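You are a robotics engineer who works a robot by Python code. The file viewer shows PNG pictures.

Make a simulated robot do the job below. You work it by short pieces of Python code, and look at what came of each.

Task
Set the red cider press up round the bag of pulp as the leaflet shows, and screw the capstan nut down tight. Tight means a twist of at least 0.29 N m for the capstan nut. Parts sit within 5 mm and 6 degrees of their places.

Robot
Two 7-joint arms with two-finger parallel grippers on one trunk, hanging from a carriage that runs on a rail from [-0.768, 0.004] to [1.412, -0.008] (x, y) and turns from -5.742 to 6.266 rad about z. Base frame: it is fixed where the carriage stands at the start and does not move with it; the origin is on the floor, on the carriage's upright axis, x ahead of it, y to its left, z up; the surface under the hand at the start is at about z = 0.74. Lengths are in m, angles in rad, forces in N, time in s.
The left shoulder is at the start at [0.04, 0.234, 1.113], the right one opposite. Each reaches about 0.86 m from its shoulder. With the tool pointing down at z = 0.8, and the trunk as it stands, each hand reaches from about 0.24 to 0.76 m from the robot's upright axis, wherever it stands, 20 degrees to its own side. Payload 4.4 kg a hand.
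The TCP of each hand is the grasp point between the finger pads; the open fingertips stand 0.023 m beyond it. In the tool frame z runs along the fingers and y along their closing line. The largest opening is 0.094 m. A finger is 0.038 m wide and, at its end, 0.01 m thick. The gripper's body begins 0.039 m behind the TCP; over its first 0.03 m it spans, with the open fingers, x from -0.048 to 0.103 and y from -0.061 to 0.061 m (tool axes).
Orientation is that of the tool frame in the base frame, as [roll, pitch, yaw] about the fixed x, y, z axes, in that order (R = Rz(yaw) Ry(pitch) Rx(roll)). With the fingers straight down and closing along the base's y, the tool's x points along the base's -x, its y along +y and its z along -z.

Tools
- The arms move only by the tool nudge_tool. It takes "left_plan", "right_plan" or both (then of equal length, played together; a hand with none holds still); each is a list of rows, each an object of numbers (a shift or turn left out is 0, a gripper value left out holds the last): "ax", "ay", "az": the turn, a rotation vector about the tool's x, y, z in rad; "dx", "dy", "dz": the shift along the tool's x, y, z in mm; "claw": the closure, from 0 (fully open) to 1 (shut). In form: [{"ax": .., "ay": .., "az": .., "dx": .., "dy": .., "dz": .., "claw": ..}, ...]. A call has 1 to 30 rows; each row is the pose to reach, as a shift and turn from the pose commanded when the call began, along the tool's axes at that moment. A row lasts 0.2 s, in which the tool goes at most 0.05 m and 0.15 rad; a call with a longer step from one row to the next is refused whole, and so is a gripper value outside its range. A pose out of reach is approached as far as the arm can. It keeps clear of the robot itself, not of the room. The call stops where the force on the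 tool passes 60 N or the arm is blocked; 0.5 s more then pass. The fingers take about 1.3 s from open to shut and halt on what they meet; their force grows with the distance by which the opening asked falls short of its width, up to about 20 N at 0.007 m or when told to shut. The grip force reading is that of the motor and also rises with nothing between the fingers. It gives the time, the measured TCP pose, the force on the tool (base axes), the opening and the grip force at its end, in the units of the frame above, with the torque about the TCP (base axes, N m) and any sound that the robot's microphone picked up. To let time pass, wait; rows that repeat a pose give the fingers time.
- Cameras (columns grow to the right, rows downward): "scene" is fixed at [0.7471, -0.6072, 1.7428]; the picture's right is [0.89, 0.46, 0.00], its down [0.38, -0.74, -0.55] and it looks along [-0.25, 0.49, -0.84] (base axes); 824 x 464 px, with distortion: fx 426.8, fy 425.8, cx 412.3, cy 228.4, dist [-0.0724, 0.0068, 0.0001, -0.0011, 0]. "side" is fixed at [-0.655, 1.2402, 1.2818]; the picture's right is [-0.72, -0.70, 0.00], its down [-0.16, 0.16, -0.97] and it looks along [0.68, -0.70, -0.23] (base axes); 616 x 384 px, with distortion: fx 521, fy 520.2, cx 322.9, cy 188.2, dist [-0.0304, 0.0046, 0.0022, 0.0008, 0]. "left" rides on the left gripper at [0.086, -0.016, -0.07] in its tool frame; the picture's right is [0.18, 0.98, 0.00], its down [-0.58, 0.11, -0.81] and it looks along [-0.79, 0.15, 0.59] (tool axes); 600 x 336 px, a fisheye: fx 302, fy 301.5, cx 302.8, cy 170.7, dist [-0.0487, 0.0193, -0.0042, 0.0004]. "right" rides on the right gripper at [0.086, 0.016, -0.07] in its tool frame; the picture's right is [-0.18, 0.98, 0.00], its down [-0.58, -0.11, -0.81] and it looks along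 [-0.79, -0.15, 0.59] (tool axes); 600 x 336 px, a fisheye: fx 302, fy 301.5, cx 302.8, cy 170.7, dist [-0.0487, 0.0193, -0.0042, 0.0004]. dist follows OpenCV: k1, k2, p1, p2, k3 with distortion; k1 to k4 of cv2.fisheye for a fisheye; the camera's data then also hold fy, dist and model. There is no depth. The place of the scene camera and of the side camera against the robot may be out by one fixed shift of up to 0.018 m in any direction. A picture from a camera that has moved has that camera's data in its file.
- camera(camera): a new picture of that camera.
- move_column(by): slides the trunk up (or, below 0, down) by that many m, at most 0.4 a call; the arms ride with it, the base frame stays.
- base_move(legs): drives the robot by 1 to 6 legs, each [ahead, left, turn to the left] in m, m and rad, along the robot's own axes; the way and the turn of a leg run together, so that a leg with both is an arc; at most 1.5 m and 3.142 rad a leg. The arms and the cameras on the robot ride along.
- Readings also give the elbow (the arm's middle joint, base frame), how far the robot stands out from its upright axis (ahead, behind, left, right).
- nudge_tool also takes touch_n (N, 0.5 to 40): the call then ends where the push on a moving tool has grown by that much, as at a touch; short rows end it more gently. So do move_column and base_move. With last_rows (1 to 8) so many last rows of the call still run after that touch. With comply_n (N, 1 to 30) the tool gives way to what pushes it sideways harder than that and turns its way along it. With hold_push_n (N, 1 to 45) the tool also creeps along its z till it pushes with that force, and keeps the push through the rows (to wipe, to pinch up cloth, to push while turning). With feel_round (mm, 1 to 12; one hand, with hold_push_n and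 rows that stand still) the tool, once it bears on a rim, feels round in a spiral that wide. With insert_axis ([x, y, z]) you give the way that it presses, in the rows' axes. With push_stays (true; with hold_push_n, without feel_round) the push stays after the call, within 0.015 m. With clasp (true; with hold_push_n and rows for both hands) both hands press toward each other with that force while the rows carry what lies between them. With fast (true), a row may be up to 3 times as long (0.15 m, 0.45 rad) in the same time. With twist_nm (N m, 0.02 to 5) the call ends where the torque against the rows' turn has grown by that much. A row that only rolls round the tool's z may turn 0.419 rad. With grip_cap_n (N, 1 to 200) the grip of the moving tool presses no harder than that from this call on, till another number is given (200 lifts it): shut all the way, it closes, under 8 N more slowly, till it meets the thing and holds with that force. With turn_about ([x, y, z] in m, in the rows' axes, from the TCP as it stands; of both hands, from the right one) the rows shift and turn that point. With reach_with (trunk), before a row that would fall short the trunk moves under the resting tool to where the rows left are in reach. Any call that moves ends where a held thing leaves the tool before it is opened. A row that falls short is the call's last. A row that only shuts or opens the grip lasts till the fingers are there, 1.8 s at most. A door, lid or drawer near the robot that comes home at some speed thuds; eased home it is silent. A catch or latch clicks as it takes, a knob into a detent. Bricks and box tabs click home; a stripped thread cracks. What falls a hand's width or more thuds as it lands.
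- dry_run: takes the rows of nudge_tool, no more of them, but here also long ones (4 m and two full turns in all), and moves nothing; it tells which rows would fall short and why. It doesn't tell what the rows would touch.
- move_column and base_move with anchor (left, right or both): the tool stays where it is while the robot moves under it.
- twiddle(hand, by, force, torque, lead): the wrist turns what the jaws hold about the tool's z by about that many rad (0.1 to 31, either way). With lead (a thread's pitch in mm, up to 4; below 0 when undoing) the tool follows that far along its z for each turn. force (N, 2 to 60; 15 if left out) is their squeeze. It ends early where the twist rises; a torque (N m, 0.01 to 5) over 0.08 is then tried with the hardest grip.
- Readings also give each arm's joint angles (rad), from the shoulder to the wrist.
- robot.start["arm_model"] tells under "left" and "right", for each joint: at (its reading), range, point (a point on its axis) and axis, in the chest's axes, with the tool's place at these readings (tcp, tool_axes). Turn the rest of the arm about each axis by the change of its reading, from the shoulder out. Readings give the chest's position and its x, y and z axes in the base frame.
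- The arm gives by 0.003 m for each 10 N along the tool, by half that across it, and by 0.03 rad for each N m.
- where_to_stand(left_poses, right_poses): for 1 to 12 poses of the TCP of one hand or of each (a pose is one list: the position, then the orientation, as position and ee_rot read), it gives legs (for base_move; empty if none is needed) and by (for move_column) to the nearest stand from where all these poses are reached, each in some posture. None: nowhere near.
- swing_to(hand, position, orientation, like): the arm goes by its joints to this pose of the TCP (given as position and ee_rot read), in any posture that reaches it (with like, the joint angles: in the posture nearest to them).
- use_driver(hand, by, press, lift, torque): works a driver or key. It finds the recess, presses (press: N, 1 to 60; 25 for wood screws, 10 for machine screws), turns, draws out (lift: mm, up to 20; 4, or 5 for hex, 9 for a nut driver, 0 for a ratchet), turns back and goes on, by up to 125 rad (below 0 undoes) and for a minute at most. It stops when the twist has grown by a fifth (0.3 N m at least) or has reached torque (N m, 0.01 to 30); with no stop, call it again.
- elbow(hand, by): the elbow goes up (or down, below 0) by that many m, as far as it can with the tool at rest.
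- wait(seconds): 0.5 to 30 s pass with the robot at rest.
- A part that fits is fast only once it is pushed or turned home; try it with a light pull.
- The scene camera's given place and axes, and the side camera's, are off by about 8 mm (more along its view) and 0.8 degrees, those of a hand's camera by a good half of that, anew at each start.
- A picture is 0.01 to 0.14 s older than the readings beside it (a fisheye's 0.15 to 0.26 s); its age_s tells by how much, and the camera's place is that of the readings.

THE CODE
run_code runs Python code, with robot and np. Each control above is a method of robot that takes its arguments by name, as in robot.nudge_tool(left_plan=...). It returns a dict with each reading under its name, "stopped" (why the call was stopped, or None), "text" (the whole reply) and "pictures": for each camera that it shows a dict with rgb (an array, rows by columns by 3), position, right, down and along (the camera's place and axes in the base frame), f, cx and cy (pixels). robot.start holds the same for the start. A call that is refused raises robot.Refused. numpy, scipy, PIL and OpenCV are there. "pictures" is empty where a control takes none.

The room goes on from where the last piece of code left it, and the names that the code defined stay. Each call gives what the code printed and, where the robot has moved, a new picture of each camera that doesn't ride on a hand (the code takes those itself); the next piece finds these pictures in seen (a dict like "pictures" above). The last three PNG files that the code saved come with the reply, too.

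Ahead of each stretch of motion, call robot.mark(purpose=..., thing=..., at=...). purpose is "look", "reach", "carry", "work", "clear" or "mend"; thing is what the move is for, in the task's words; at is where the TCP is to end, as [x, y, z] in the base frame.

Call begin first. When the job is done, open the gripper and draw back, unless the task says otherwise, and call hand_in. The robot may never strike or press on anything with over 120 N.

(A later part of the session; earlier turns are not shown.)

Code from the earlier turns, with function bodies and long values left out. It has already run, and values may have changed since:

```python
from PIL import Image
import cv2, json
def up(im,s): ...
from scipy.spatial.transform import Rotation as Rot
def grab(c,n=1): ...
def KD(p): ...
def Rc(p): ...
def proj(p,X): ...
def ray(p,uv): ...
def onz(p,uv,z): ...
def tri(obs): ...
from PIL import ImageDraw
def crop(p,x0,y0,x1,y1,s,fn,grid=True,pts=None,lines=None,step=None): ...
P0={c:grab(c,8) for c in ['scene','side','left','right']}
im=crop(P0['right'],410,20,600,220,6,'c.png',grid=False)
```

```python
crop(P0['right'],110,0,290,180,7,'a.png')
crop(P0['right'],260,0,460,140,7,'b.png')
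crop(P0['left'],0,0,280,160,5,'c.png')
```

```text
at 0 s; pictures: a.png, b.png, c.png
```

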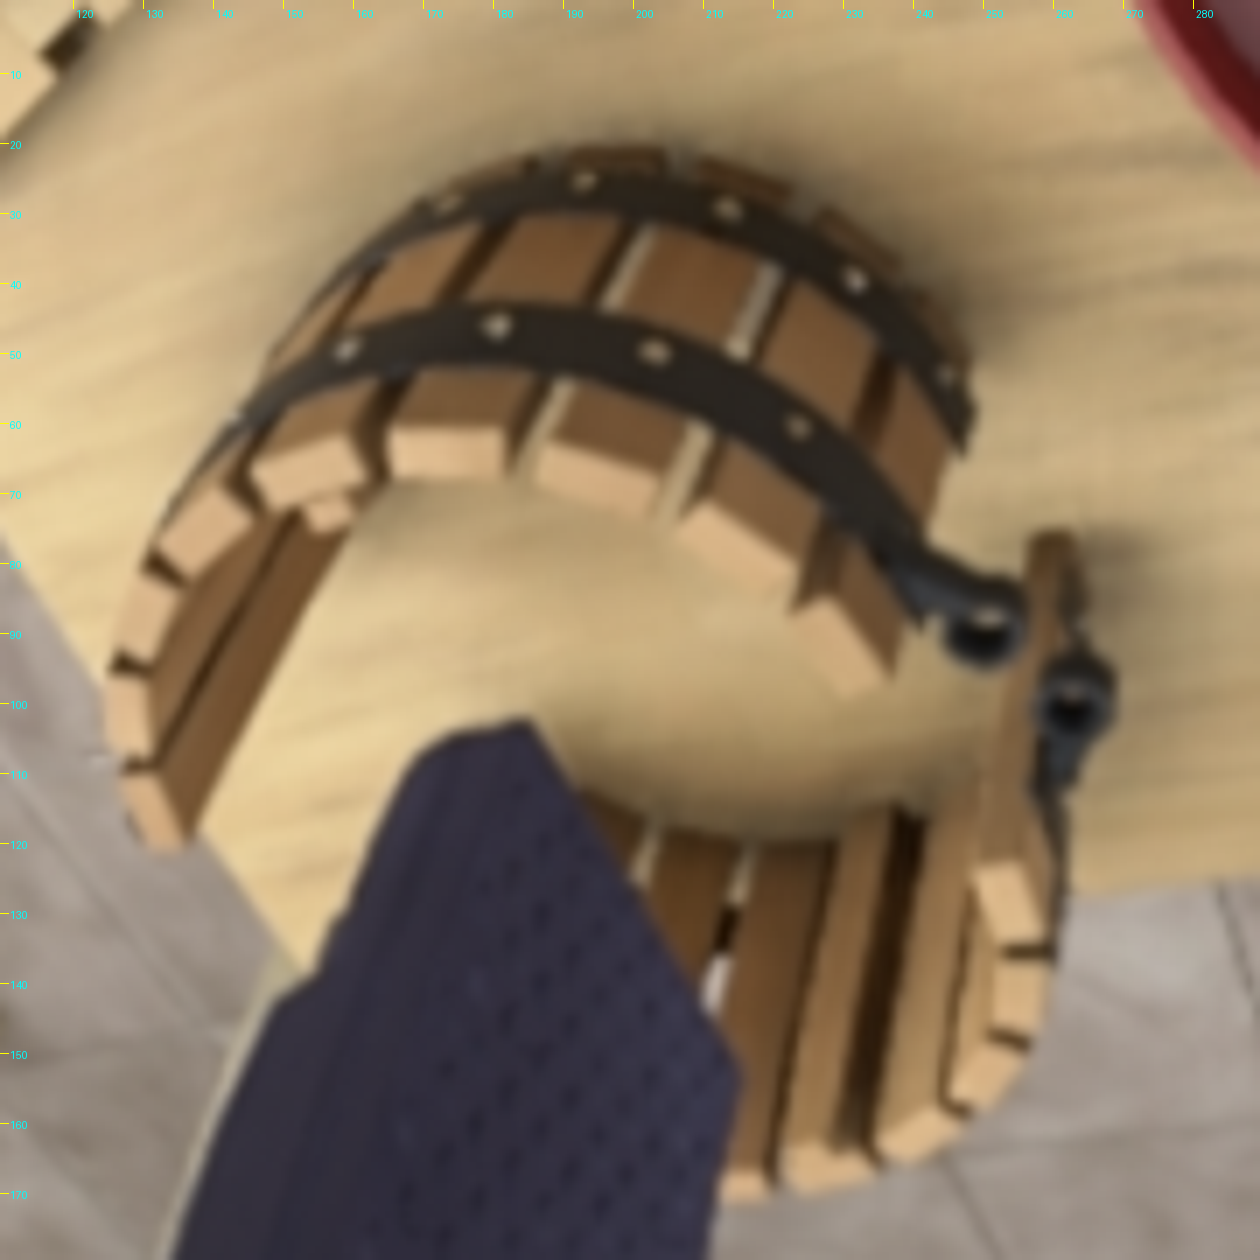

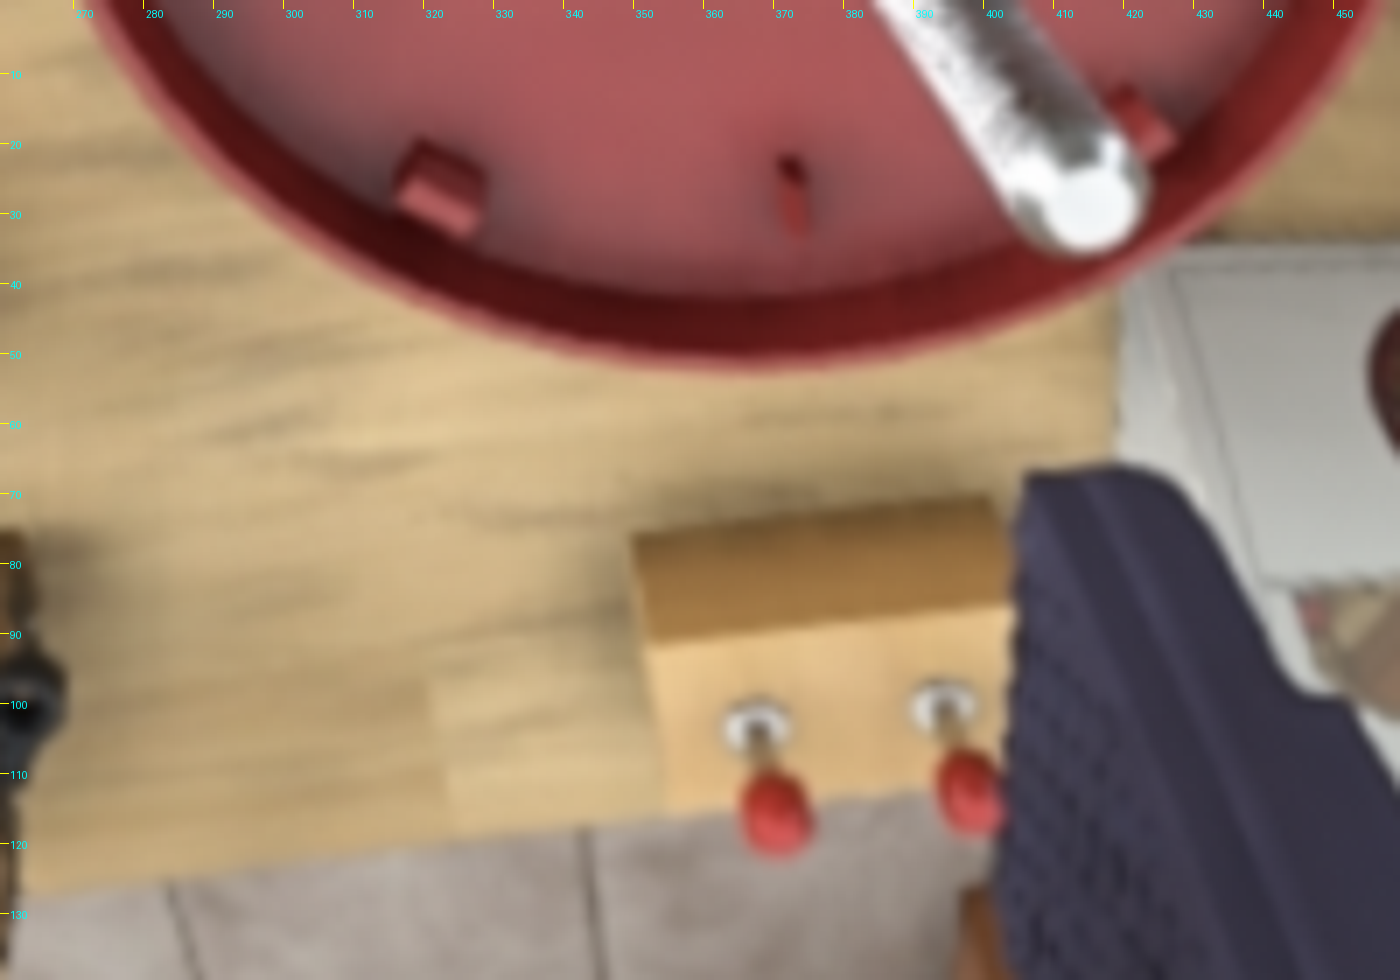

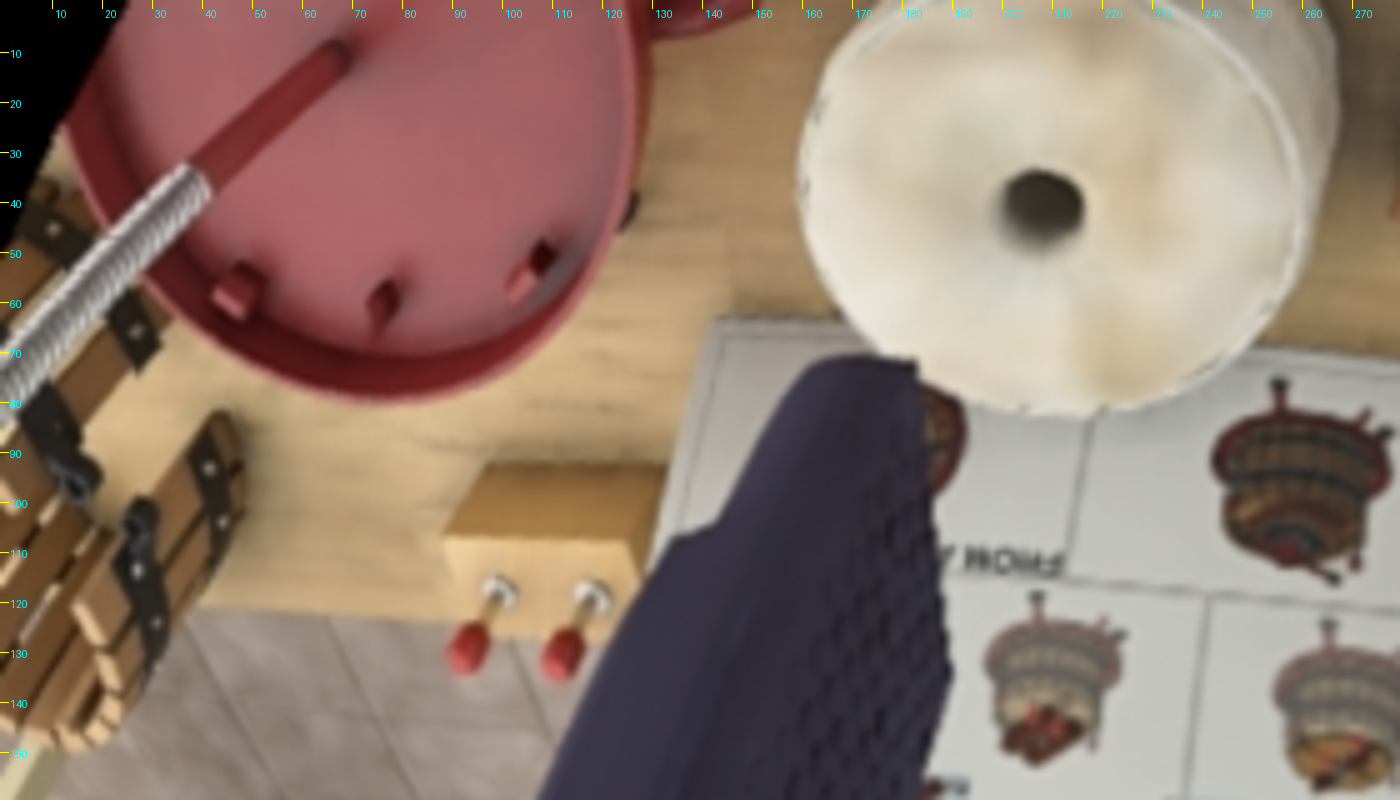

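```python
S,D_,L0,R0=P0['scene'],P0['side'],P0['left'],P0['right']
crop(S,490,240,570,320,14,'a.png')
crop(L0,260,0,480,110,6,'b.png')
crop(S,480,85,625,280,6,'c.png')
T={
'sp_top':[(S,(429.4,186.9)),(R0,(415.2,29.2))],
'sp_base':[(S,(425.4,235.1)),(D_,(342.1,202.6)),(L0,(66.1,11.1))],
'baghole':[(S,(482.1,169.9)),(D_,(277.5,206.6)),(L0,(207.9,41.5))],
'washer':[(S,(429.8,175.9)),(D_,(316.1,237.1))],
'lugA':[(S,(443.8,268)),(D_,(337.4,192)),(R0,(321.9,28.8)),(L0,(45.3,59.5))],
'lugB':[(S,(466.8,224.3)),(D_,(310.8,199.8)),(L0,(103.9,55.9))],
'lugD':[(S,(382.6,239.1)),(D_,(373.6,199.3))],
'finP':[(S,(459.5,248.5)),(D_,(322.9,196.5)),(R0,(372.8,28))],
'finM':[(S,(392.8,218.5)),(D_,(363,204))],
'foot':[(S,(404.5,282)),(D_,(363,214.3))],
'pinH1':[(D_,(284,189)),(R0,(398.1,112.6)),(L0,(112.1,130.5))],
'pinH2':[(D_,(293.5,187)),(R0,(370.5,115.9)),(L0,(93.1,129.1))],
}
for k,o in T.items():
    X,e=tri(o); print(k,X.round(4),e)
```

```text
sp_top [ 0.5103 -0.0671  1.0058] [array([-0.4,  0.4]), array([1.7, 1. ])]
sp_base [ 0.5136 -0.0652  0.8131] [array([ 2.6, -1.1]), array([1.8, 1. ]), array([-1.1,  0.7])]
baghole [0.5626 0.1885 0.8373] [array([ 1.7, -1.6]), array([1.8, 1.6]), array([-1.2,  1.9])]
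washer [0.4203 0.1559 0.7642] [array([ 2.2, -0.7]), array([2.2, 0.6])]
lugA [ 0.5976 -0.1367  0.8244] [array([ 2.5, -1.1]), array([2.6, 0.9]), array([1.4, 2.4]), array([-0., -0.])]
lugB [0.5967 0.0061 0.8236] [array([ 2.2, -0.7]), array([1.7, 0.4]), array([ 0.3, -0.2])]
lugD [ 0.4292 -0.136   0.8301] [array([ 3.1, -0.5]), array([2.3, 0.1])]
finP [ 0.6073 -0.0672  0.8186] [array([ 1.7, -0.7]), array([2. , 0.8]), array([1.4, 1.9])]
finM [ 0.4204 -0.0678  0.8278] [array([ 2.8, -0.6]), array([2.2, 0.2])]
foot [ 0.514  -0.1822  0.7492] [array([ 2.9, -0.6]), array([2.1, 0.2])]
pinH1 [ 0.7763 -0.0275  0.824 ] [array([1.3, 1.1]), array([1.9, 3.6]), array([ 0.3, -0.4])]
pinH2 [ 0.7769 -0.077   0.8241] [array([1.4, 0.9]), array([1.7, 3.3]), array([ 0.6, -0.3])]
at 0 s; pictures: a.png, b.png, c.png
```

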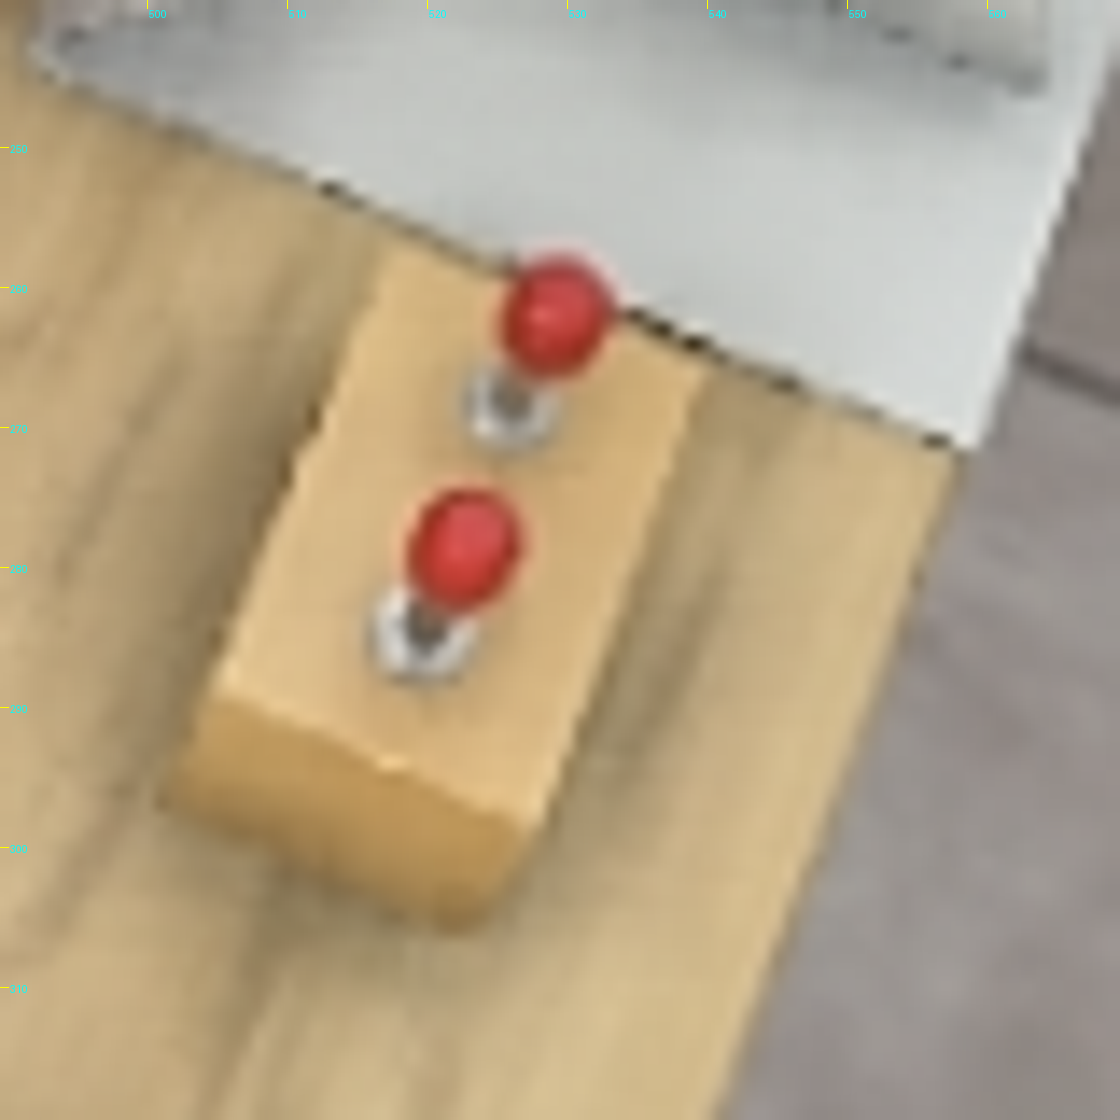

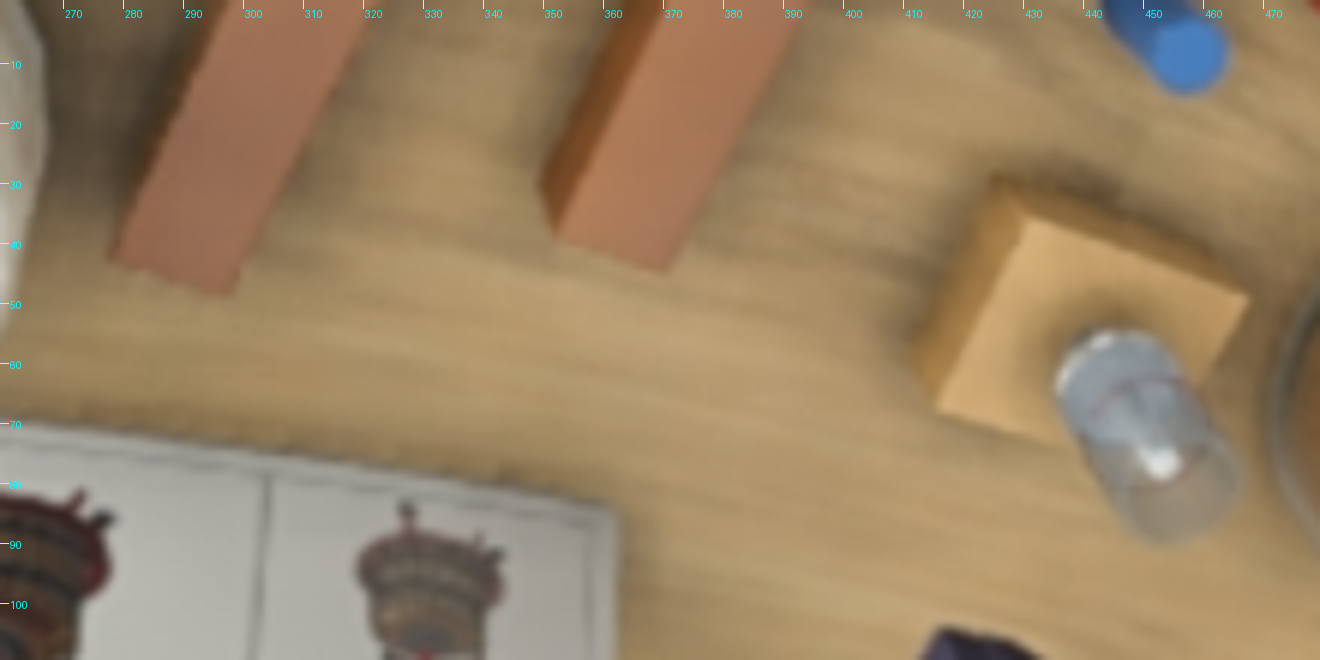

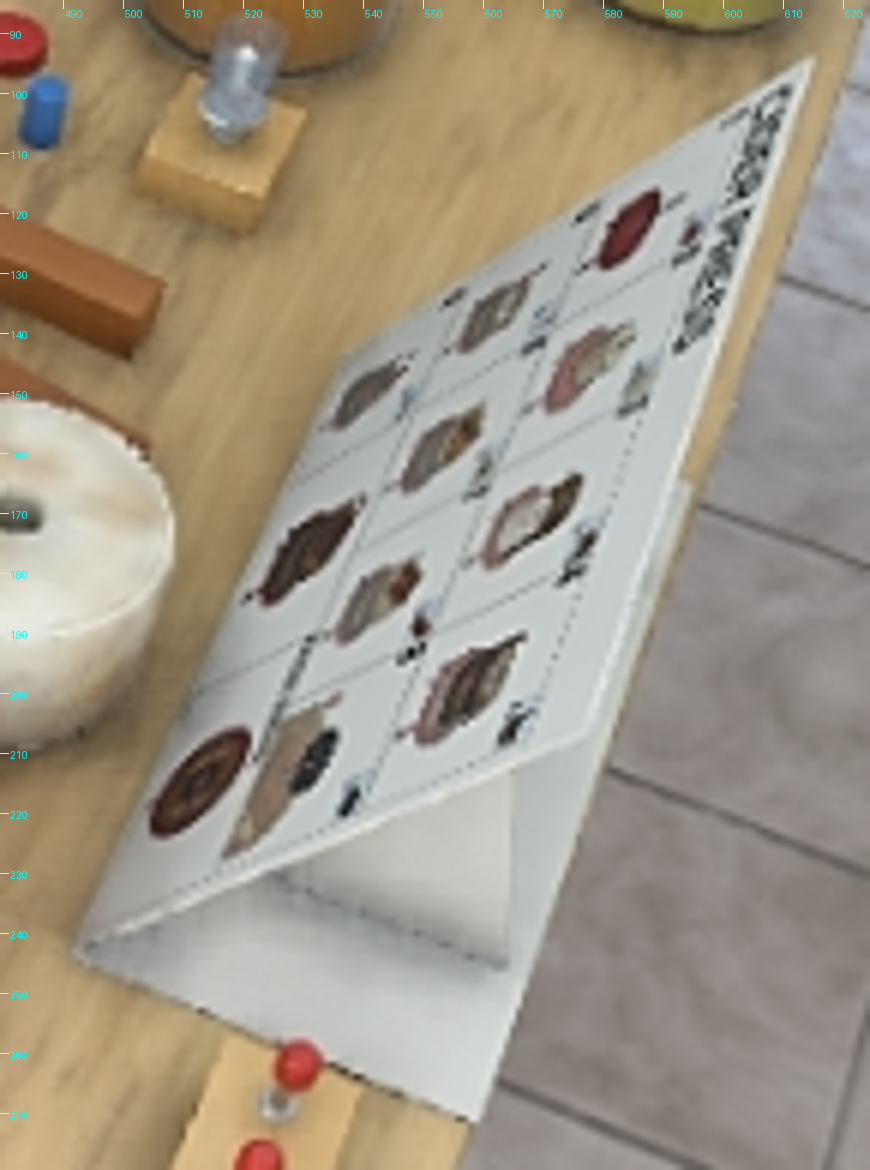

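```python
from scipy.optimize import least_squares
def add(k,p,uv): T.setdefault(k,[]).append((p,tuple(uv)))
for k,uv in dict(pinH1=(529.1,262.1),pinH2=(522.6,278.6),col1=(526,268.4),col2=(519.8,284.7),b2mp=(471.3,115.3),b2mm=(465.3,121.5),b2pp=(507.3,131.6),b2pm=(502.3,137.7),
  b1mp=(469.2,137.7),b1mm=(462.5,144),b1pp=(505.1,158),blue=(487.5,99.3),amm=(503.3,110.3),apm=(523,117.3),amp=(511.3,97),nut=(453.8,111.9),ballp=(467.2,102.5),ballm=(439,127.7),cap=(480.9,90.7),
  lfb=(537,143.7),lft=(615,94.2),eLp=(450.1,319.3),eRp=(466.1,325.5),ribL=(390.4,342.9),s1=(438,319.9),s2=(423.3,318),s3=(408.9,321.8),s4=(396,329.3),s5=(386.1,340.5),s6=(381,355.1),s7=(380.9,371),s8=(385.9,386.4),s9=(396,399.1),
  t1=(474.8,331),t2=(487.3,340.8),t3=(496,353.3),t4=(501,368.6)).items(): add(k,S,uv)
for k,uv in dict(nut=(255.5,260.6),ballp=(227.9,271.6),ballm=(281.9,258.9),blue=(204.5,262.2),cap=(194.5,282.4),b2mp=(239.8,255.6),b2mm=(250.1,253.5),b2pp=(216.6,243.5),b2pm=(226.6,241.4),
  b1mp=(260.6,243.9),b1mm=(269.9,242.1),b1pp=(240.5,232.5),b1pm=(249.5,230.6),amp=(171.8,264.5),amm=(197.5,257.1),lfb=(190.9,247.1),lft=(159.7,156.5)).items(): add(k,D_,uv)
for k,uv in dict(b1pm=(278.2,43.2),b1pp=(298.2,48.8),b2pm=(352.2,39.2),b2pp=(370.8,45),blue=(457.8,8.8),amm=(431.2,35.2),amp=(467.8,49.2),apm=(415.5,67.5),lfb=(362.3,84.8),col2=(99.1,117.9),col1=(117.7,118.9),eLp=(14.5,96.9),eRp=(26.9,105.5)).items(): add(k,L0,uv)
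for k,uv in dict(col2=(367.8,103.4),col1=(394.4,100.2),eLp=(249.8,90.2),eRp=(262.8,100.9),ribL=(156.4,72.8),s1=(229.6,91.6),s2=(214.9,77.4),s3=(194.8,67.6),s4=(173.4,63.9),s5=(153.5,66.8),s6=(138.9,74.8),s7=(130.4,87.4),s8=(127.8,101.6),s9=(131.6,115.5),
  t1=(253.5,128.5),t2=(255.4,141.4),t3=(250.6,153.1),t4=(240.6,161.6),baghole=(531,8.3)).items(): add(k,R0,uv)
CAMS=['scene','side','left','right']
COR={c:np.zeros(6) for c in CAMS}
def fix(p,cor=None):
    c=(cor or COR)[p['name']]; R=Rc(p); q=dict(p)
    q['position']=np.array(p['position'])+c[3:]@R
    R2=Rot.from_rotvec(c[:3]).as_matrix().T@R
    q['right'],q['down'],q['along']=R2; return q
SIG={'scene':(0.009,0.010),'side':(0.009,0.010),'left':(0.005,0.003),'right':(0.005,0.003)}
def BA(extra=None,verbose=True):
    global X3
    keys=[k for k in T if len(T[k])>=2]
    X0=np.array([tri([(fix(p),uv) for p,uv in T[k]])[0] for k in keys])
    pics={}
    for i,k in enumerate(keys):
        for p,uv in T[k]: pics.setdefault(id(p),(p,[],[])); pics[id(p)][1].append(i); pics[id(p)][2].append(uv)
    def res(v,rep=False):
        cor={c:v[6*i:6*i+6] for i,c in enumerate(CAMS)}; X=v[24:].reshape(-1,3); out=[]
        for p,idx,uv in pics.values():
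            e=proj(fix(p,cor),X[idx])-np.array(uv); out.append(e.ravel()/0.5)
            if rep:
                print(p['name'],p.get('tag',''),'rms',np.sqrt((e**2).mean()).round(2),[(keys[i],ee.round(1).tolist()) for i,ee in zip(idx,e) if np.abs(ee).max()>1.0])
        for c in CAMS: out+= [cor[c][:3]/SIG[c][0],cor[c][3:]/SIG[c][1]]
        if extra: out.append(np.array(extra(dict(zip(keys,X)),cor)))
        return np.concatenate(out)
    v0=np.r_[np.concatenate([COR[c] for c in CAMS]),X0.ravel()]
    s=least_squares(res,v0,loss='soft_l1',f_scale=2,x_scale=0.005)
    for i,c in enumerate(CAMS): COR[c]=s.x[6*i:6*i+6]
    X3=dict(zip(keys,s.x[24:].reshape(-1,3)))
    if verbose:
        res(s.x,True)
        for c in CAMS: print(c,(COR[c]*1000).round(1))
def lvl(X,cor):
    o=[]
    for g in (['s%d'%i for i in range(1,10)]+['t1','t2','t3','t4'],['b1mp','b1mm','b1pp','b1pm','b2mp','b2mm','b2pp','b2pm'],['lugA','lugB','lugD'],['ballp','ballm'],['col1','col2']):
        z=np.array([X[k][2] for k in g]); o+=list((z-z.mean())/0.0007)
    o+=list((X['sp_top'][:2]-X['sp_base'][:2])/0.0007)
    return o
BA(lvl)
for k,v in X3.items(): print(k,v.round(4))
```

```text
scene  rms 0.19 []
right  rms 0.11 []
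side  rms 0.29 [('baghole', [0.2, 1.3])]
left  rms 0.18 []
scene [ 5.6  4.4 -4.2  2.4  6.6 18. ]
side [ 3.8  1.3  4.7  3.7 15.  -7.9]
left [ 2.5  2.6  4.3 -1.8 -0.7  2. ]
right [-1.2  1.8  3.3  0.7  3.  -3.3]
sp_top [ 0.5141 -0.0639  1.0011]
sp_base [ 0.5138 -0.0642  0.8071]
baghole [0.563  0.1887 0.8298]
washer [0.42   0.158  0.7565]
lugA [ 0.5979 -0.1361  0.8203]
lugB [0.5966 0.0059 0.8201]
lugD [ 0.4277 -0.1329  0.8206]
finP [ 0.6084 -0.0655  0.8145]
finM [ 0.4195 -0.0655  0.8196]
foot [ 0.5126 -0.1786  0.7418]
pinH1 [ 0.7752 -0.0271  0.8214]
pinH2 [ 0.7759 -0.0769  0.8215]
col1 [ 0.7747 -0.027   0.789 ]
col2 [ 0.7758 -0.0768  0.789 ]
b2mp [0.4306 0.4434 0.7702]
b2mm [0.425  0.4107 0.7698]
b2pp [0.5612 0.4287 0.7701]
b2pm [0.5577 0.3965 0.7701]
b1mp [0.4646 0.3437 0.7703]
b1mm [0.4576 0.3119 0.77  ]
b1pp [0.5938 0.3182 0.77  ]
blue [0.4503 0.5413 0.7732]
amm [0.5147 0.5224 0.7658]
apm [0.5843 0.5224 0.7658]
amp [0.5152 0.601  0.7664]
nut [0.3728 0.4345 0.7687]
ballp [0.3888 0.5131 0.7562]
ballm [0.3564 0.3559 0.7562]
cap [0.4046 0.603  0.7494]
lfb [0.6622 0.4522 0.7414]
lft [0.8136 0.4523 1.0019]
eLp [ 0.6675 -0.2562  0.8432]
eRp [ 0.7042 -0.2474  0.8291]
ribL [ 0.5823 -0.3688  0.8675]
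s1 [ 0.6468 -0.2775  0.8656]
s2 [ 0.6172 -0.2886  0.8658]
s3 [ 0.5937 -0.3101  0.8657]
s4 [ 0.5779 -0.3374  0.8659]
s5 [ 0.5719 -0.3686  0.8662]
s6 [ 0.577  -0.3996  0.8658]
s7 [ 0.5928 -0.4275  0.8658]
s8 [ 0.6164 -0.4493  0.8659]
s9 [ 0.6454 -0.4612  0.8659]
t1 [ 0.7263 -0.2656  0.8661]
t2 [ 0.7574 -0.2726  0.8657]
t3 [ 0.7837 -0.2895  0.8661]
t4 [ 0.8036 -0.3148  0.8661]
b1pm [0.5881 0.286  0.7702]
at 0 s; pictures: none, as the robot has not moved
```

```python
Sf=fix(S)
def cs(x0,y0,s,*pts): return [(x0+X/s-.5,y0+Y/s-.5) for X,Y in pts]
def circ(P):
    P=np.array(P)[:,:2]; A=np.c_[2*P,np.ones(len(P))]; s=np.linalg.lstsq(A,(P**2).sum(1),rcond=None)[0]; r=np.sqrt(s[2]+s[0]**2+s[1]**2)
    return s[:2].round(4),round(r,4),(np.linalg.norm(P-s[:2],axis=1)-r).round(4)
ss=np.array([X3['s%d'%i] for i in range(1,10)]); c,r,e=circ(ss); print('L',c,r,e,np.degrees(np.arctan2(*(ss[:,:2]-c).T[::-1])).round(1))
tt=onz(Sf,[(474.8,331),(487.3,340.8),(496,353.3),(501,368.6),(500.5,384.9),(494,399.5),(483.3,411.6),(468.4,419.1),(451.6,420.8)],0.866); c2,r2,e=circ(tt); print('R',c2,r2,e,np.degrees(np.arctan2(*(tt[:,:2]-c2).T[::-1])).round(1)); print(tt.round(4))
for z in (0.829,0.843):
    a=onz(Sf,[(450.1,319.3),(399.8,417)],z); b=onz(Sf,[(466.1,325.5),(437,431)],z)
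    print(z,'L eyes',a.round(4),np.linalg.norm(a[:,:2]-c,axis=1).round(4),np.degrees(np.arctan2(*(a[:,:2]-c).T[::-1])).round(1))
    print(z,'R eyes',b.round(4),np.linalg.norm(b[:,:2]-c2,axis=1).round(4),np.degrees(np.arctan2(*(b[:,:2]-c2).T[::-1])).round(1))
print('stave t9 corners',onz(Sf,cs(365,300,8,(650,935),(754,938),(748,1005),(640,998)),0.866).round(4))
print('rib R',onz(Sf,cs(365,300,8,(1040,647),(1068,652),(1058,700),(1027,693)),0.866).round(4))
print('rim',circ(onz(Sf,cs(365,140,8,(80,720),(420,408),(900,760),(500,1088),(180,520),(800,520),(800,975),(190,965)),0.830)))
print('bag top',circ(onz(Sf,cs(365,140,8,(722,250),(930,90),(1154,270),(950,413),(780,135),(1100,150),(1100,365),(790,365)),0.832)))
print('washer',circ(onz(Sf,cs(365,140,8,(400,315),(520,222),(643,318),(600,390),(440,385)),0.744)), circ(onz(Sf,cs(365,140,8,(468,296),(521,255),(576,296),(521,334)),0.7565)),circ(onz(Sf,cs(365,140,8,(499,291),(522,272),(546,291),(522,311)),0.7565)))
print('plate1',onz(Sf,cs(290,270,8,(260,197),(436,337),(456,313),(503,346),(487,372),(680,520),(738,330),(668,174),(655,192),(606,155),(618,137),(470,101)),0.750).round(4))
print('plate2',onz(Sf,cs(290,270,8,(463,529),(400,782),(364,777),(351,846),(383,853),(312,1133),(140,1012),(92,810),(118,808),(135,730),(119,724),(260,563)),0.750).round(4))
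print('handle1',onz(Sf,cs(290,270,8,(580,143),(620,170),(540,262),(501,233)),0.774).round(4))
print('handle2',onz(Sf,cs(290,270,8,(143,718),(274,736),(262,790),(132,768)),0.774).round(4))
Df=fix(D_)
print(tri([(Sf,cs(290,270,8,(560,202))[0]),(Df,cs(270,140,8,(999,511))[0])]),tri([(Sf,cs(290,270,8,(203,753))[0]),(Df,cs(270,140,8,(1229,432))[0])]))
print('plate corner',tri([(Sf,cs(290,270,8,(260,197))[0]),(Df,cs(270,140,8,(1200,590))[0])]))
print('leaflet',onz(Sf,cs(480,85,6,(75,952),(480,1120),(345,355)),0.741).round(3),onz(Sf,cs(480,85,6,(585,738),(813,58)),1.002).round(3))
```

```text
L [ 0.6663 -0.3694] 0.0941 [-0.0001  0.0004 -0.0004 -0.0001  0.0003  0.0002 -0.0004  0.0001  0.    ] [ 101.9  121.3  140.8  160.1  179.5 -161.3 -141.7 -122.  -102.8]
R [ 0.7205 -0.3603] 0.0951 [ 0.0001 -0.0002 -0.0003  0.0004  0.0005 -0.0006 -0.0001  0.      0.0001] [ 86.6  67.   48.4  29.1   9.6  -9.5 -28.7 -48.2 -67.6]
[[ 0.7262 -0.2653  0.866 ]
 [ 0.7576 -0.273   0.866 ]
 [ 0.7834 -0.2893  0.866 ]
 [ 0.8039 -0.3139  0.866 ]
 [ 0.8148 -0.3443  0.866 ]
 [ 0.8137 -0.376   0.866 ]
 [ 0.8038 -0.406   0.866 ]
 [ 0.7839 -0.4312  0.866 ]
 [ 0.7569 -0.4483  0.866 ]]
0.829 L eyes [[ 0.6659 -0.2508  0.829 ]
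 [ 0.6636 -0.4819  0.829 ]] [0.1186 0.1125] [ 90.2 -91.4]
0.829 R eyes [[ 0.7033 -0.2478  0.829 ]
 [ 0.7399 -0.4717  0.829 ]] [0.1138 0.1131] [ 98.7 -80.1]
0.843 L eyes [[ 0.6672 -0.2563  0.843 ]
 [ 0.6649 -0.4837  0.843 ]] [0.1131 0.1143] [ 89.6 -90.7]
0.843 R eyes [[ 0.7039 -0.2534  0.843 ]
 [ 0.74   -0.4737  0.843 ]] [0.1082 0.1151] [ 98.8 -80.2]
stave t9 corners [[ 0.7437 -0.4462  0.866 ]
 [ 0.7659 -0.4356  0.866 ]
 [ 0.7708 -0.4499  0.866 ]
 [ 0.7476 -0.46    0.866 ]]
rib R [[ 0.8009 -0.3415  0.866 ]
 [ 0.8076 -0.3395  0.866 ]
 [ 0.8097 -0.3515  0.866 ]
 [ 0.8022 -0.3533  0.866 ]]
rim (array([ 0.5138, -0.0631]), np.float64(0.128), array([ 0.0013, -0.0007, -0.0005,  0.0005, -0.0005,  0.0011, -0.0002,
       -0.0009]))
bag top (array([0.5636, 0.1839]), np.float64(0.0746), array([ 0.0005, -0.0006,  0.0001, -0.0008, -0.0019,  0.0023, -0.0019,
        0.0021]))
washer (array([0.4201, 0.1571]), np.float64(0.0456), array([-0.0003,  0.0002, -0.0002,  0.0001,  0.0002])) (array([0.4202, 0.1563]), np.float64(0.0196), array([ 0.0004, -0.0004,  0.0004, -0.0005])) (array([0.4198, 0.1576]), np.float64(0.0091), array([-0.0004,  0.0004, -0.0004,  0.0004]))
plate1 [[ 0.3484 -0.3068  0.75  ]
 [ 0.4218 -0.3208  0.75  ]
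 [ 0.423  -0.3113  0.75  ]
 [ 0.4414 -0.3138  0.75  ]
 [ 0.4415 -0.3232  0.75  ]
 [ 0.5163 -0.3364  0.75  ]
 [ 0.5019 -0.2763  0.75  ]
 [ 0.457  -0.2411  0.75  ]
 [ 0.4565 -0.2483  0.75  ]
 [ 0.4365 -0.2444  0.75  ]
 [ 0.4366 -0.2373  0.75  ]
 [ 0.3888 -0.2482  0.75  ]]
plate2 [[ 0.4611 -0.3685  0.75  ]
 [ 0.4847 -0.4403  0.75  ]
 [ 0.4749 -0.4439  0.75  ]
 [ 0.4821 -0.462   0.75  ]
 [ 0.4911 -0.4595  0.75  ]
 [ 0.5145 -0.532   0.75  ]
 [ 0.4554 -0.5275  0.75  ]
 [ 0.4118 -0.4879  0.75  ]
 [ 0.418  -0.484   0.75  ]
 [ 0.4096 -0.4632  0.75  ]
 [ 0.4045 -0.464   0.75  ]
 [ 0.4139 -0.4051  0.75  ]]
handle1 [[ 0.435  -0.2534  0.774 ]
 [ 0.4505 -0.2556  0.774 ]
 [ 0.4446 -0.2928  0.774 ]
 [ 0.4293 -0.2902  0.774 ]]
handle2 [[ 0.418  -0.4628  0.774 ]
 [ 0.4532 -0.4498  0.774 ]
 [ 0.4586 -0.464   0.774 ]
 [ 0.4232 -0.4759  0.774 ]]
(array([ 0.44145253, -0.27420609,  0.77783487]), [array([ 0.2, -0. ]), array([ 0.1, -0. ])]) (array([ 0.44151872, -0.46388657,  0.78191349]), [array([ 0.3, -0. ]), array([ 0.2, -0. ])])
plate corner (array([ 0.35032183, -0.30629569,  0.75119605]), [array([ 0.7, -0. ]), array([ 0.5, -0.1])])
leaflet [[0.668 0.034 0.741]
 [0.859 0.036 0.741]
 [0.661 0.454 0.741]] [[0.819 0.033 1.002]
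 [0.814 0.453 1.002]]
at 0 s; pictures: none, as the robot has not moved
```

```python
def RE(e): return Rot.from_euler('xyz',e).as_matrix()
st=robot.start
def pose(r,h): return np.array(r[h+'_position'],float),RE(r[h+'_ee_rot'])
def fingerlines(p,pos,R,gap=0.094):
    Ls=[]
    for sg in (1,-1):
        for y in (gap/2,):
            pts=np.array([[.019,y,-.022],[.019,y,.023],[-.019,y,.023],[-.019,y,-.022],[.019,y,-.022]])*[1,sg,1]
            dense=np.concatenate([np.linspace(pts[i],pts[i+1],8) for i in range(4)])
            Ls.append(proj(p,pos+dense@R.T))
    return Ls
for h,fn in (('left','a.png'),('right','b.png')):
    pos,R=pose(st,h); crop(P0[h],70,50,510,250,3,fn,lines=fingerlines(fix(P0[h]),pos,R))
pos,R=pose(st,'right')
crop(S,350,60,460,215,8,'c.png',lines=fingerlines(Sf,pos,R,0.114))
print(onz(fix(L0),[(140,3)],0.79))
for h in ('left','right'):
    pos,R=pose(st,h); print(h,(P0[h]['position']-pos)@R,(fix(P0[h])['position']-pos)@R)
```

```text
[[0.51951276 0.07033869 0.79      ]]
left [ 0.08557822 -0.01698969 -0.0681044 ] [ 0.08408447 -0.01850228 -0.06638424]
right [ 0.08443813  0.01499187 -0.0707756 ] [ 0.08523834  0.01580969 -0.07514555]
at 0 s; pictures: a.png, b.png, c.png
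```

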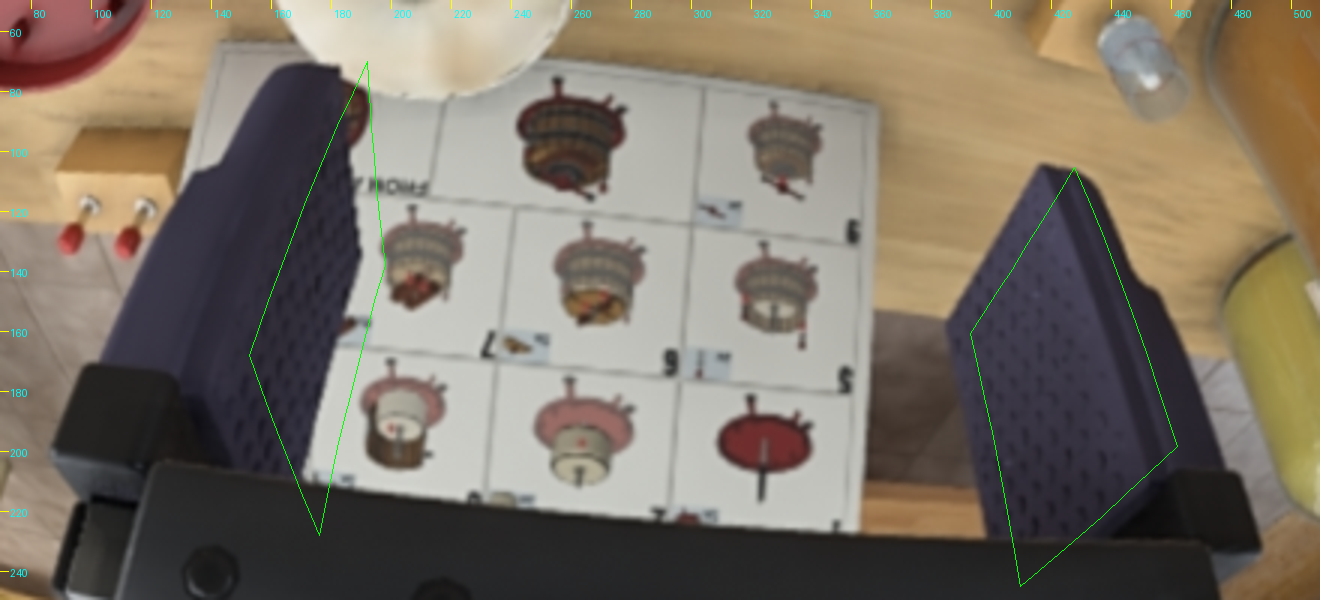

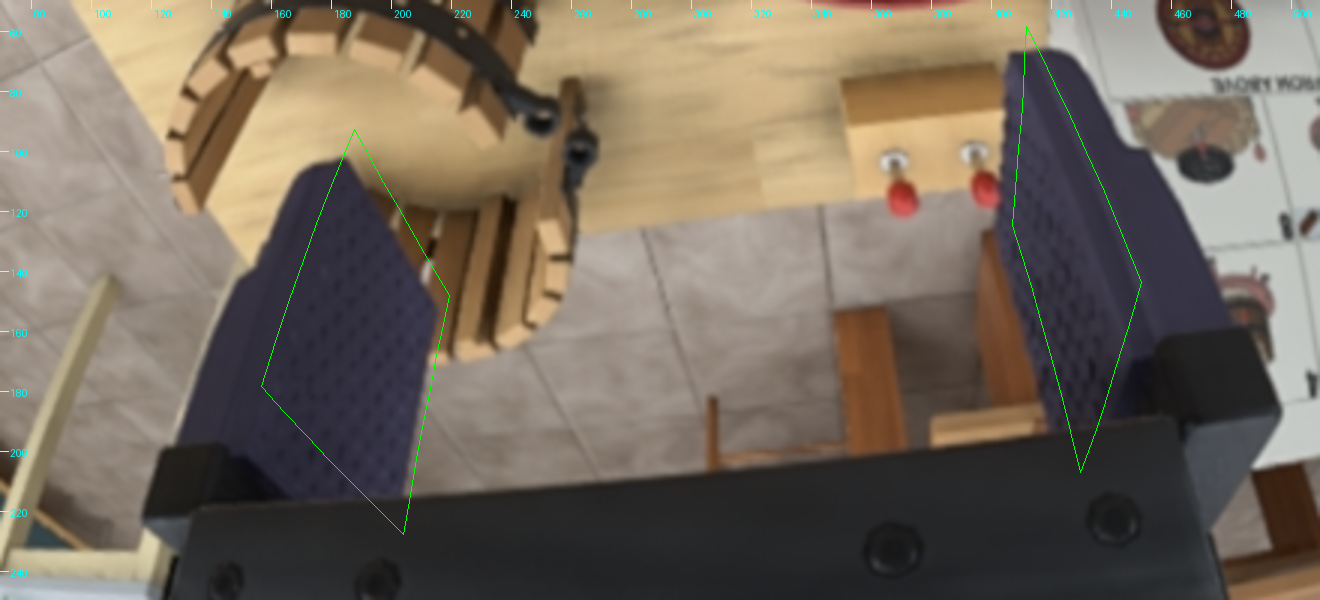

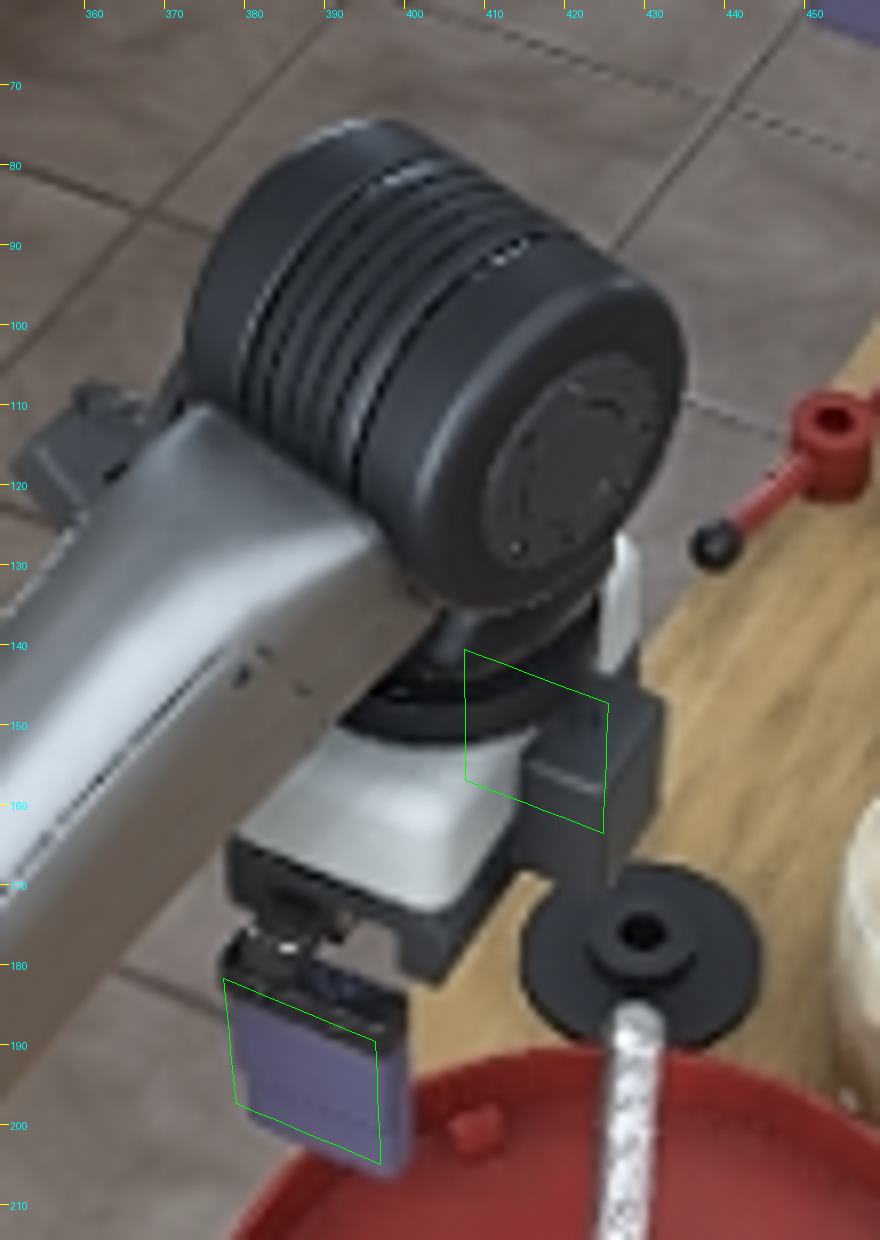

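```python
def tile(items,fn,cols=2):
    ims=[crop(*it,'tmp.jpg') if not isinstance(it,Image.Image) else it for it in items]
    w=max(i.width for i in ims); h=max(i.height for i in ims); rows=(len(ims)+cols-1)//cols
    o=Image.new('RGB',(w*cols,h*rows))
    for k,i in enumerate(ims): o.paste(i,((k%cols)*w,(k//cols)*h))
    o.save(fn)
def gam(p,g=0.6):
    q=dict(p); q['rgb']=(255*(p['rgb']/255.)**g).astype(np.uint8); return q
tile([(gam(L0),150,60,220,150,7),(gam(L0),370,90,440,180,7),(gam(R0),160,85,230,175,7),(gam(R0),380,55,450,145,7)],'a.png')
```

```text
at 0 s; pictures: a.png
```

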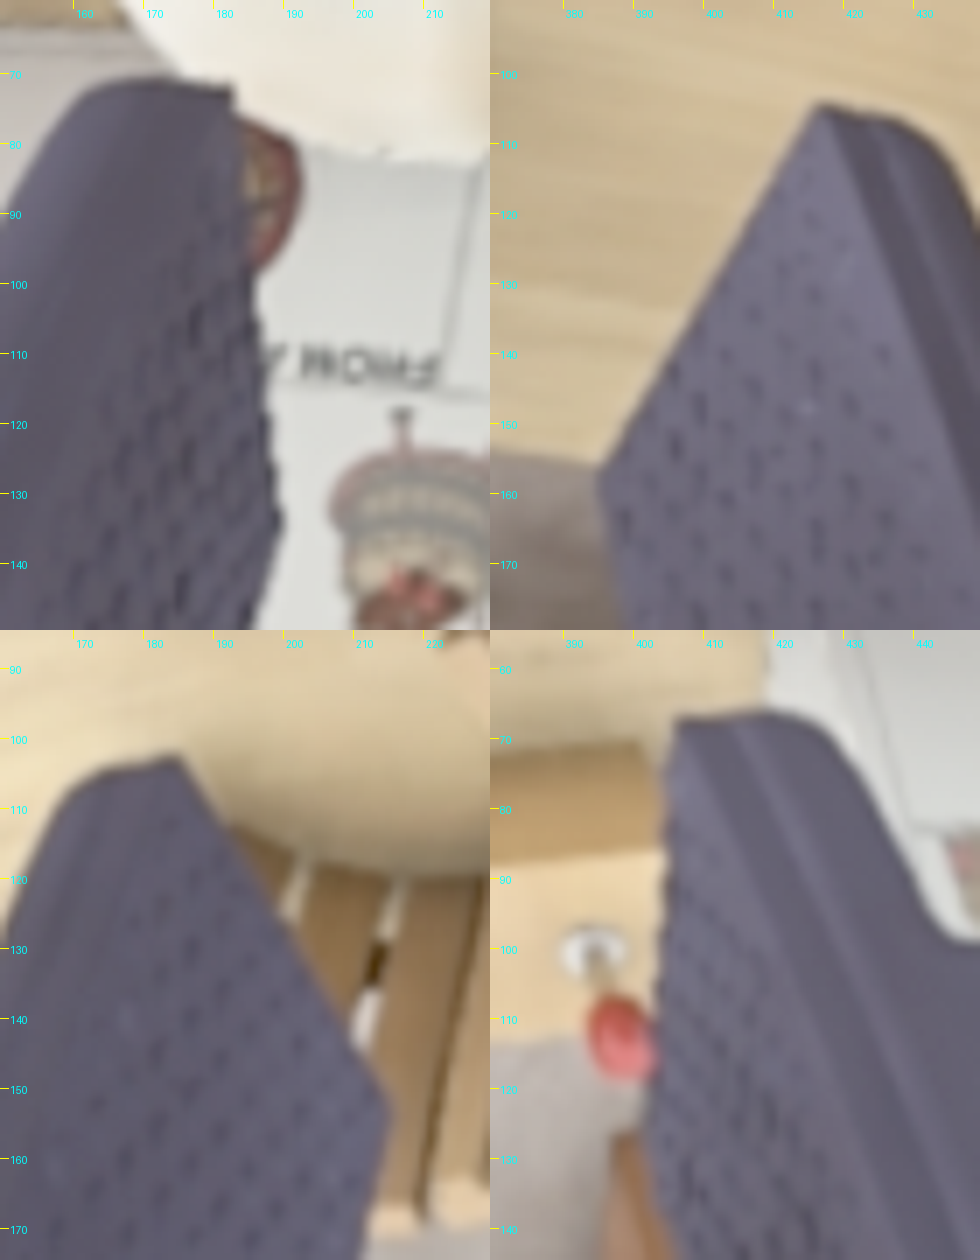

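```python
FC={'left':[(183.1,71.9),(190.2,134.1),(416.2,103.9),(384.5,157.4)],'right':[(185.4,101.8),(215.8,152.4),(405.8,66.8),(401.4,126.6)]}
def fing(cor,w=0.0185,zt=0.0225,g=0.047):
    o=[]
    for h in FC:
        pos,R=pose(st,h); Q=np.array([[w,-g,zt],[-w,-g,zt],[w,g,zt],[-w,g,zt]])
        o.append((proj(fix(P0[h],cor),pos+Q@R.T)-np.array(FC[h])).ravel())
    return np.concatenate(o)
def ex(X,cor): return lvl(X,cor)+list(fing(cor)/1.0)
old={k:v.copy() for k,v in X3.items()}
BA(ex); print(fing(COR).round(1))
for k in ['sp_top','sp_base','baghole','washer','s5','t4','pinH1','nut','b1pp','col1']: print(k,X3[k].round(4),((X3[k]-old[k])*1000).round(1))
for h in ('left','right'):
    pos,R=pose(st,h); print(h,(fix(P0[h])['position']-pos)@R)
```

```text
scene  rms 0.19 []
right  rms 0.12 []
side  rms 0.3 [('baghole', [0.2, 1.4])]
left  rms 0.18 []
scene [ 8.4  5.9 -3.6  0.5  6.  18.6]
side [  2.7   2.7   6.2  -0.   13.5 -15.5]
left [4.3 2.6 6.7 2.5 1.  0.1]
right [-2.9  2.7  6.3  2.6  0.8 -6. ]
[ 0.1 -0.9  0.2  1.9  0.1 -0.4 -0.2  0.5 -0.1 -1.2  0.6  0.1 -0.5 -0.8
  0.1  2.3]
sp_top [ 0.512  -0.0607  1.0007] [-2.1  3.2 -0.4]
sp_base [ 0.5117 -0.0609  0.8074] [-2.1  3.3  0.3]
baghole [0.5615 0.1927 0.8302] [-1.5  4.   0.4]
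washer [0.418  0.1624 0.757 ] [-1.9  4.4  0.5]
s5 [ 0.5695 -0.3656  0.8655] [-2.4  3.  -0.7]
t4 [ 0.8018 -0.3121  0.8655] [-1.8  2.6 -0.5]
pinH1 [ 0.7737 -0.0238  0.8217] [-1.5  3.3  0.3]
nut [0.371  0.4397 0.7698] [-1.7  5.2  1.1]
b1pp [0.5923 0.3228 0.771 ] [-1.5  4.5  0.9]
col1 [ 0.7732 -0.0236  0.7892] [-1.5  3.4  0.2]
left [ 0.0854252  -0.01438342 -0.06888662]
right [ 0.08825277  0.01831793 -0.07500124]
at 0 s; pictures: none, as the robot has not moved
```

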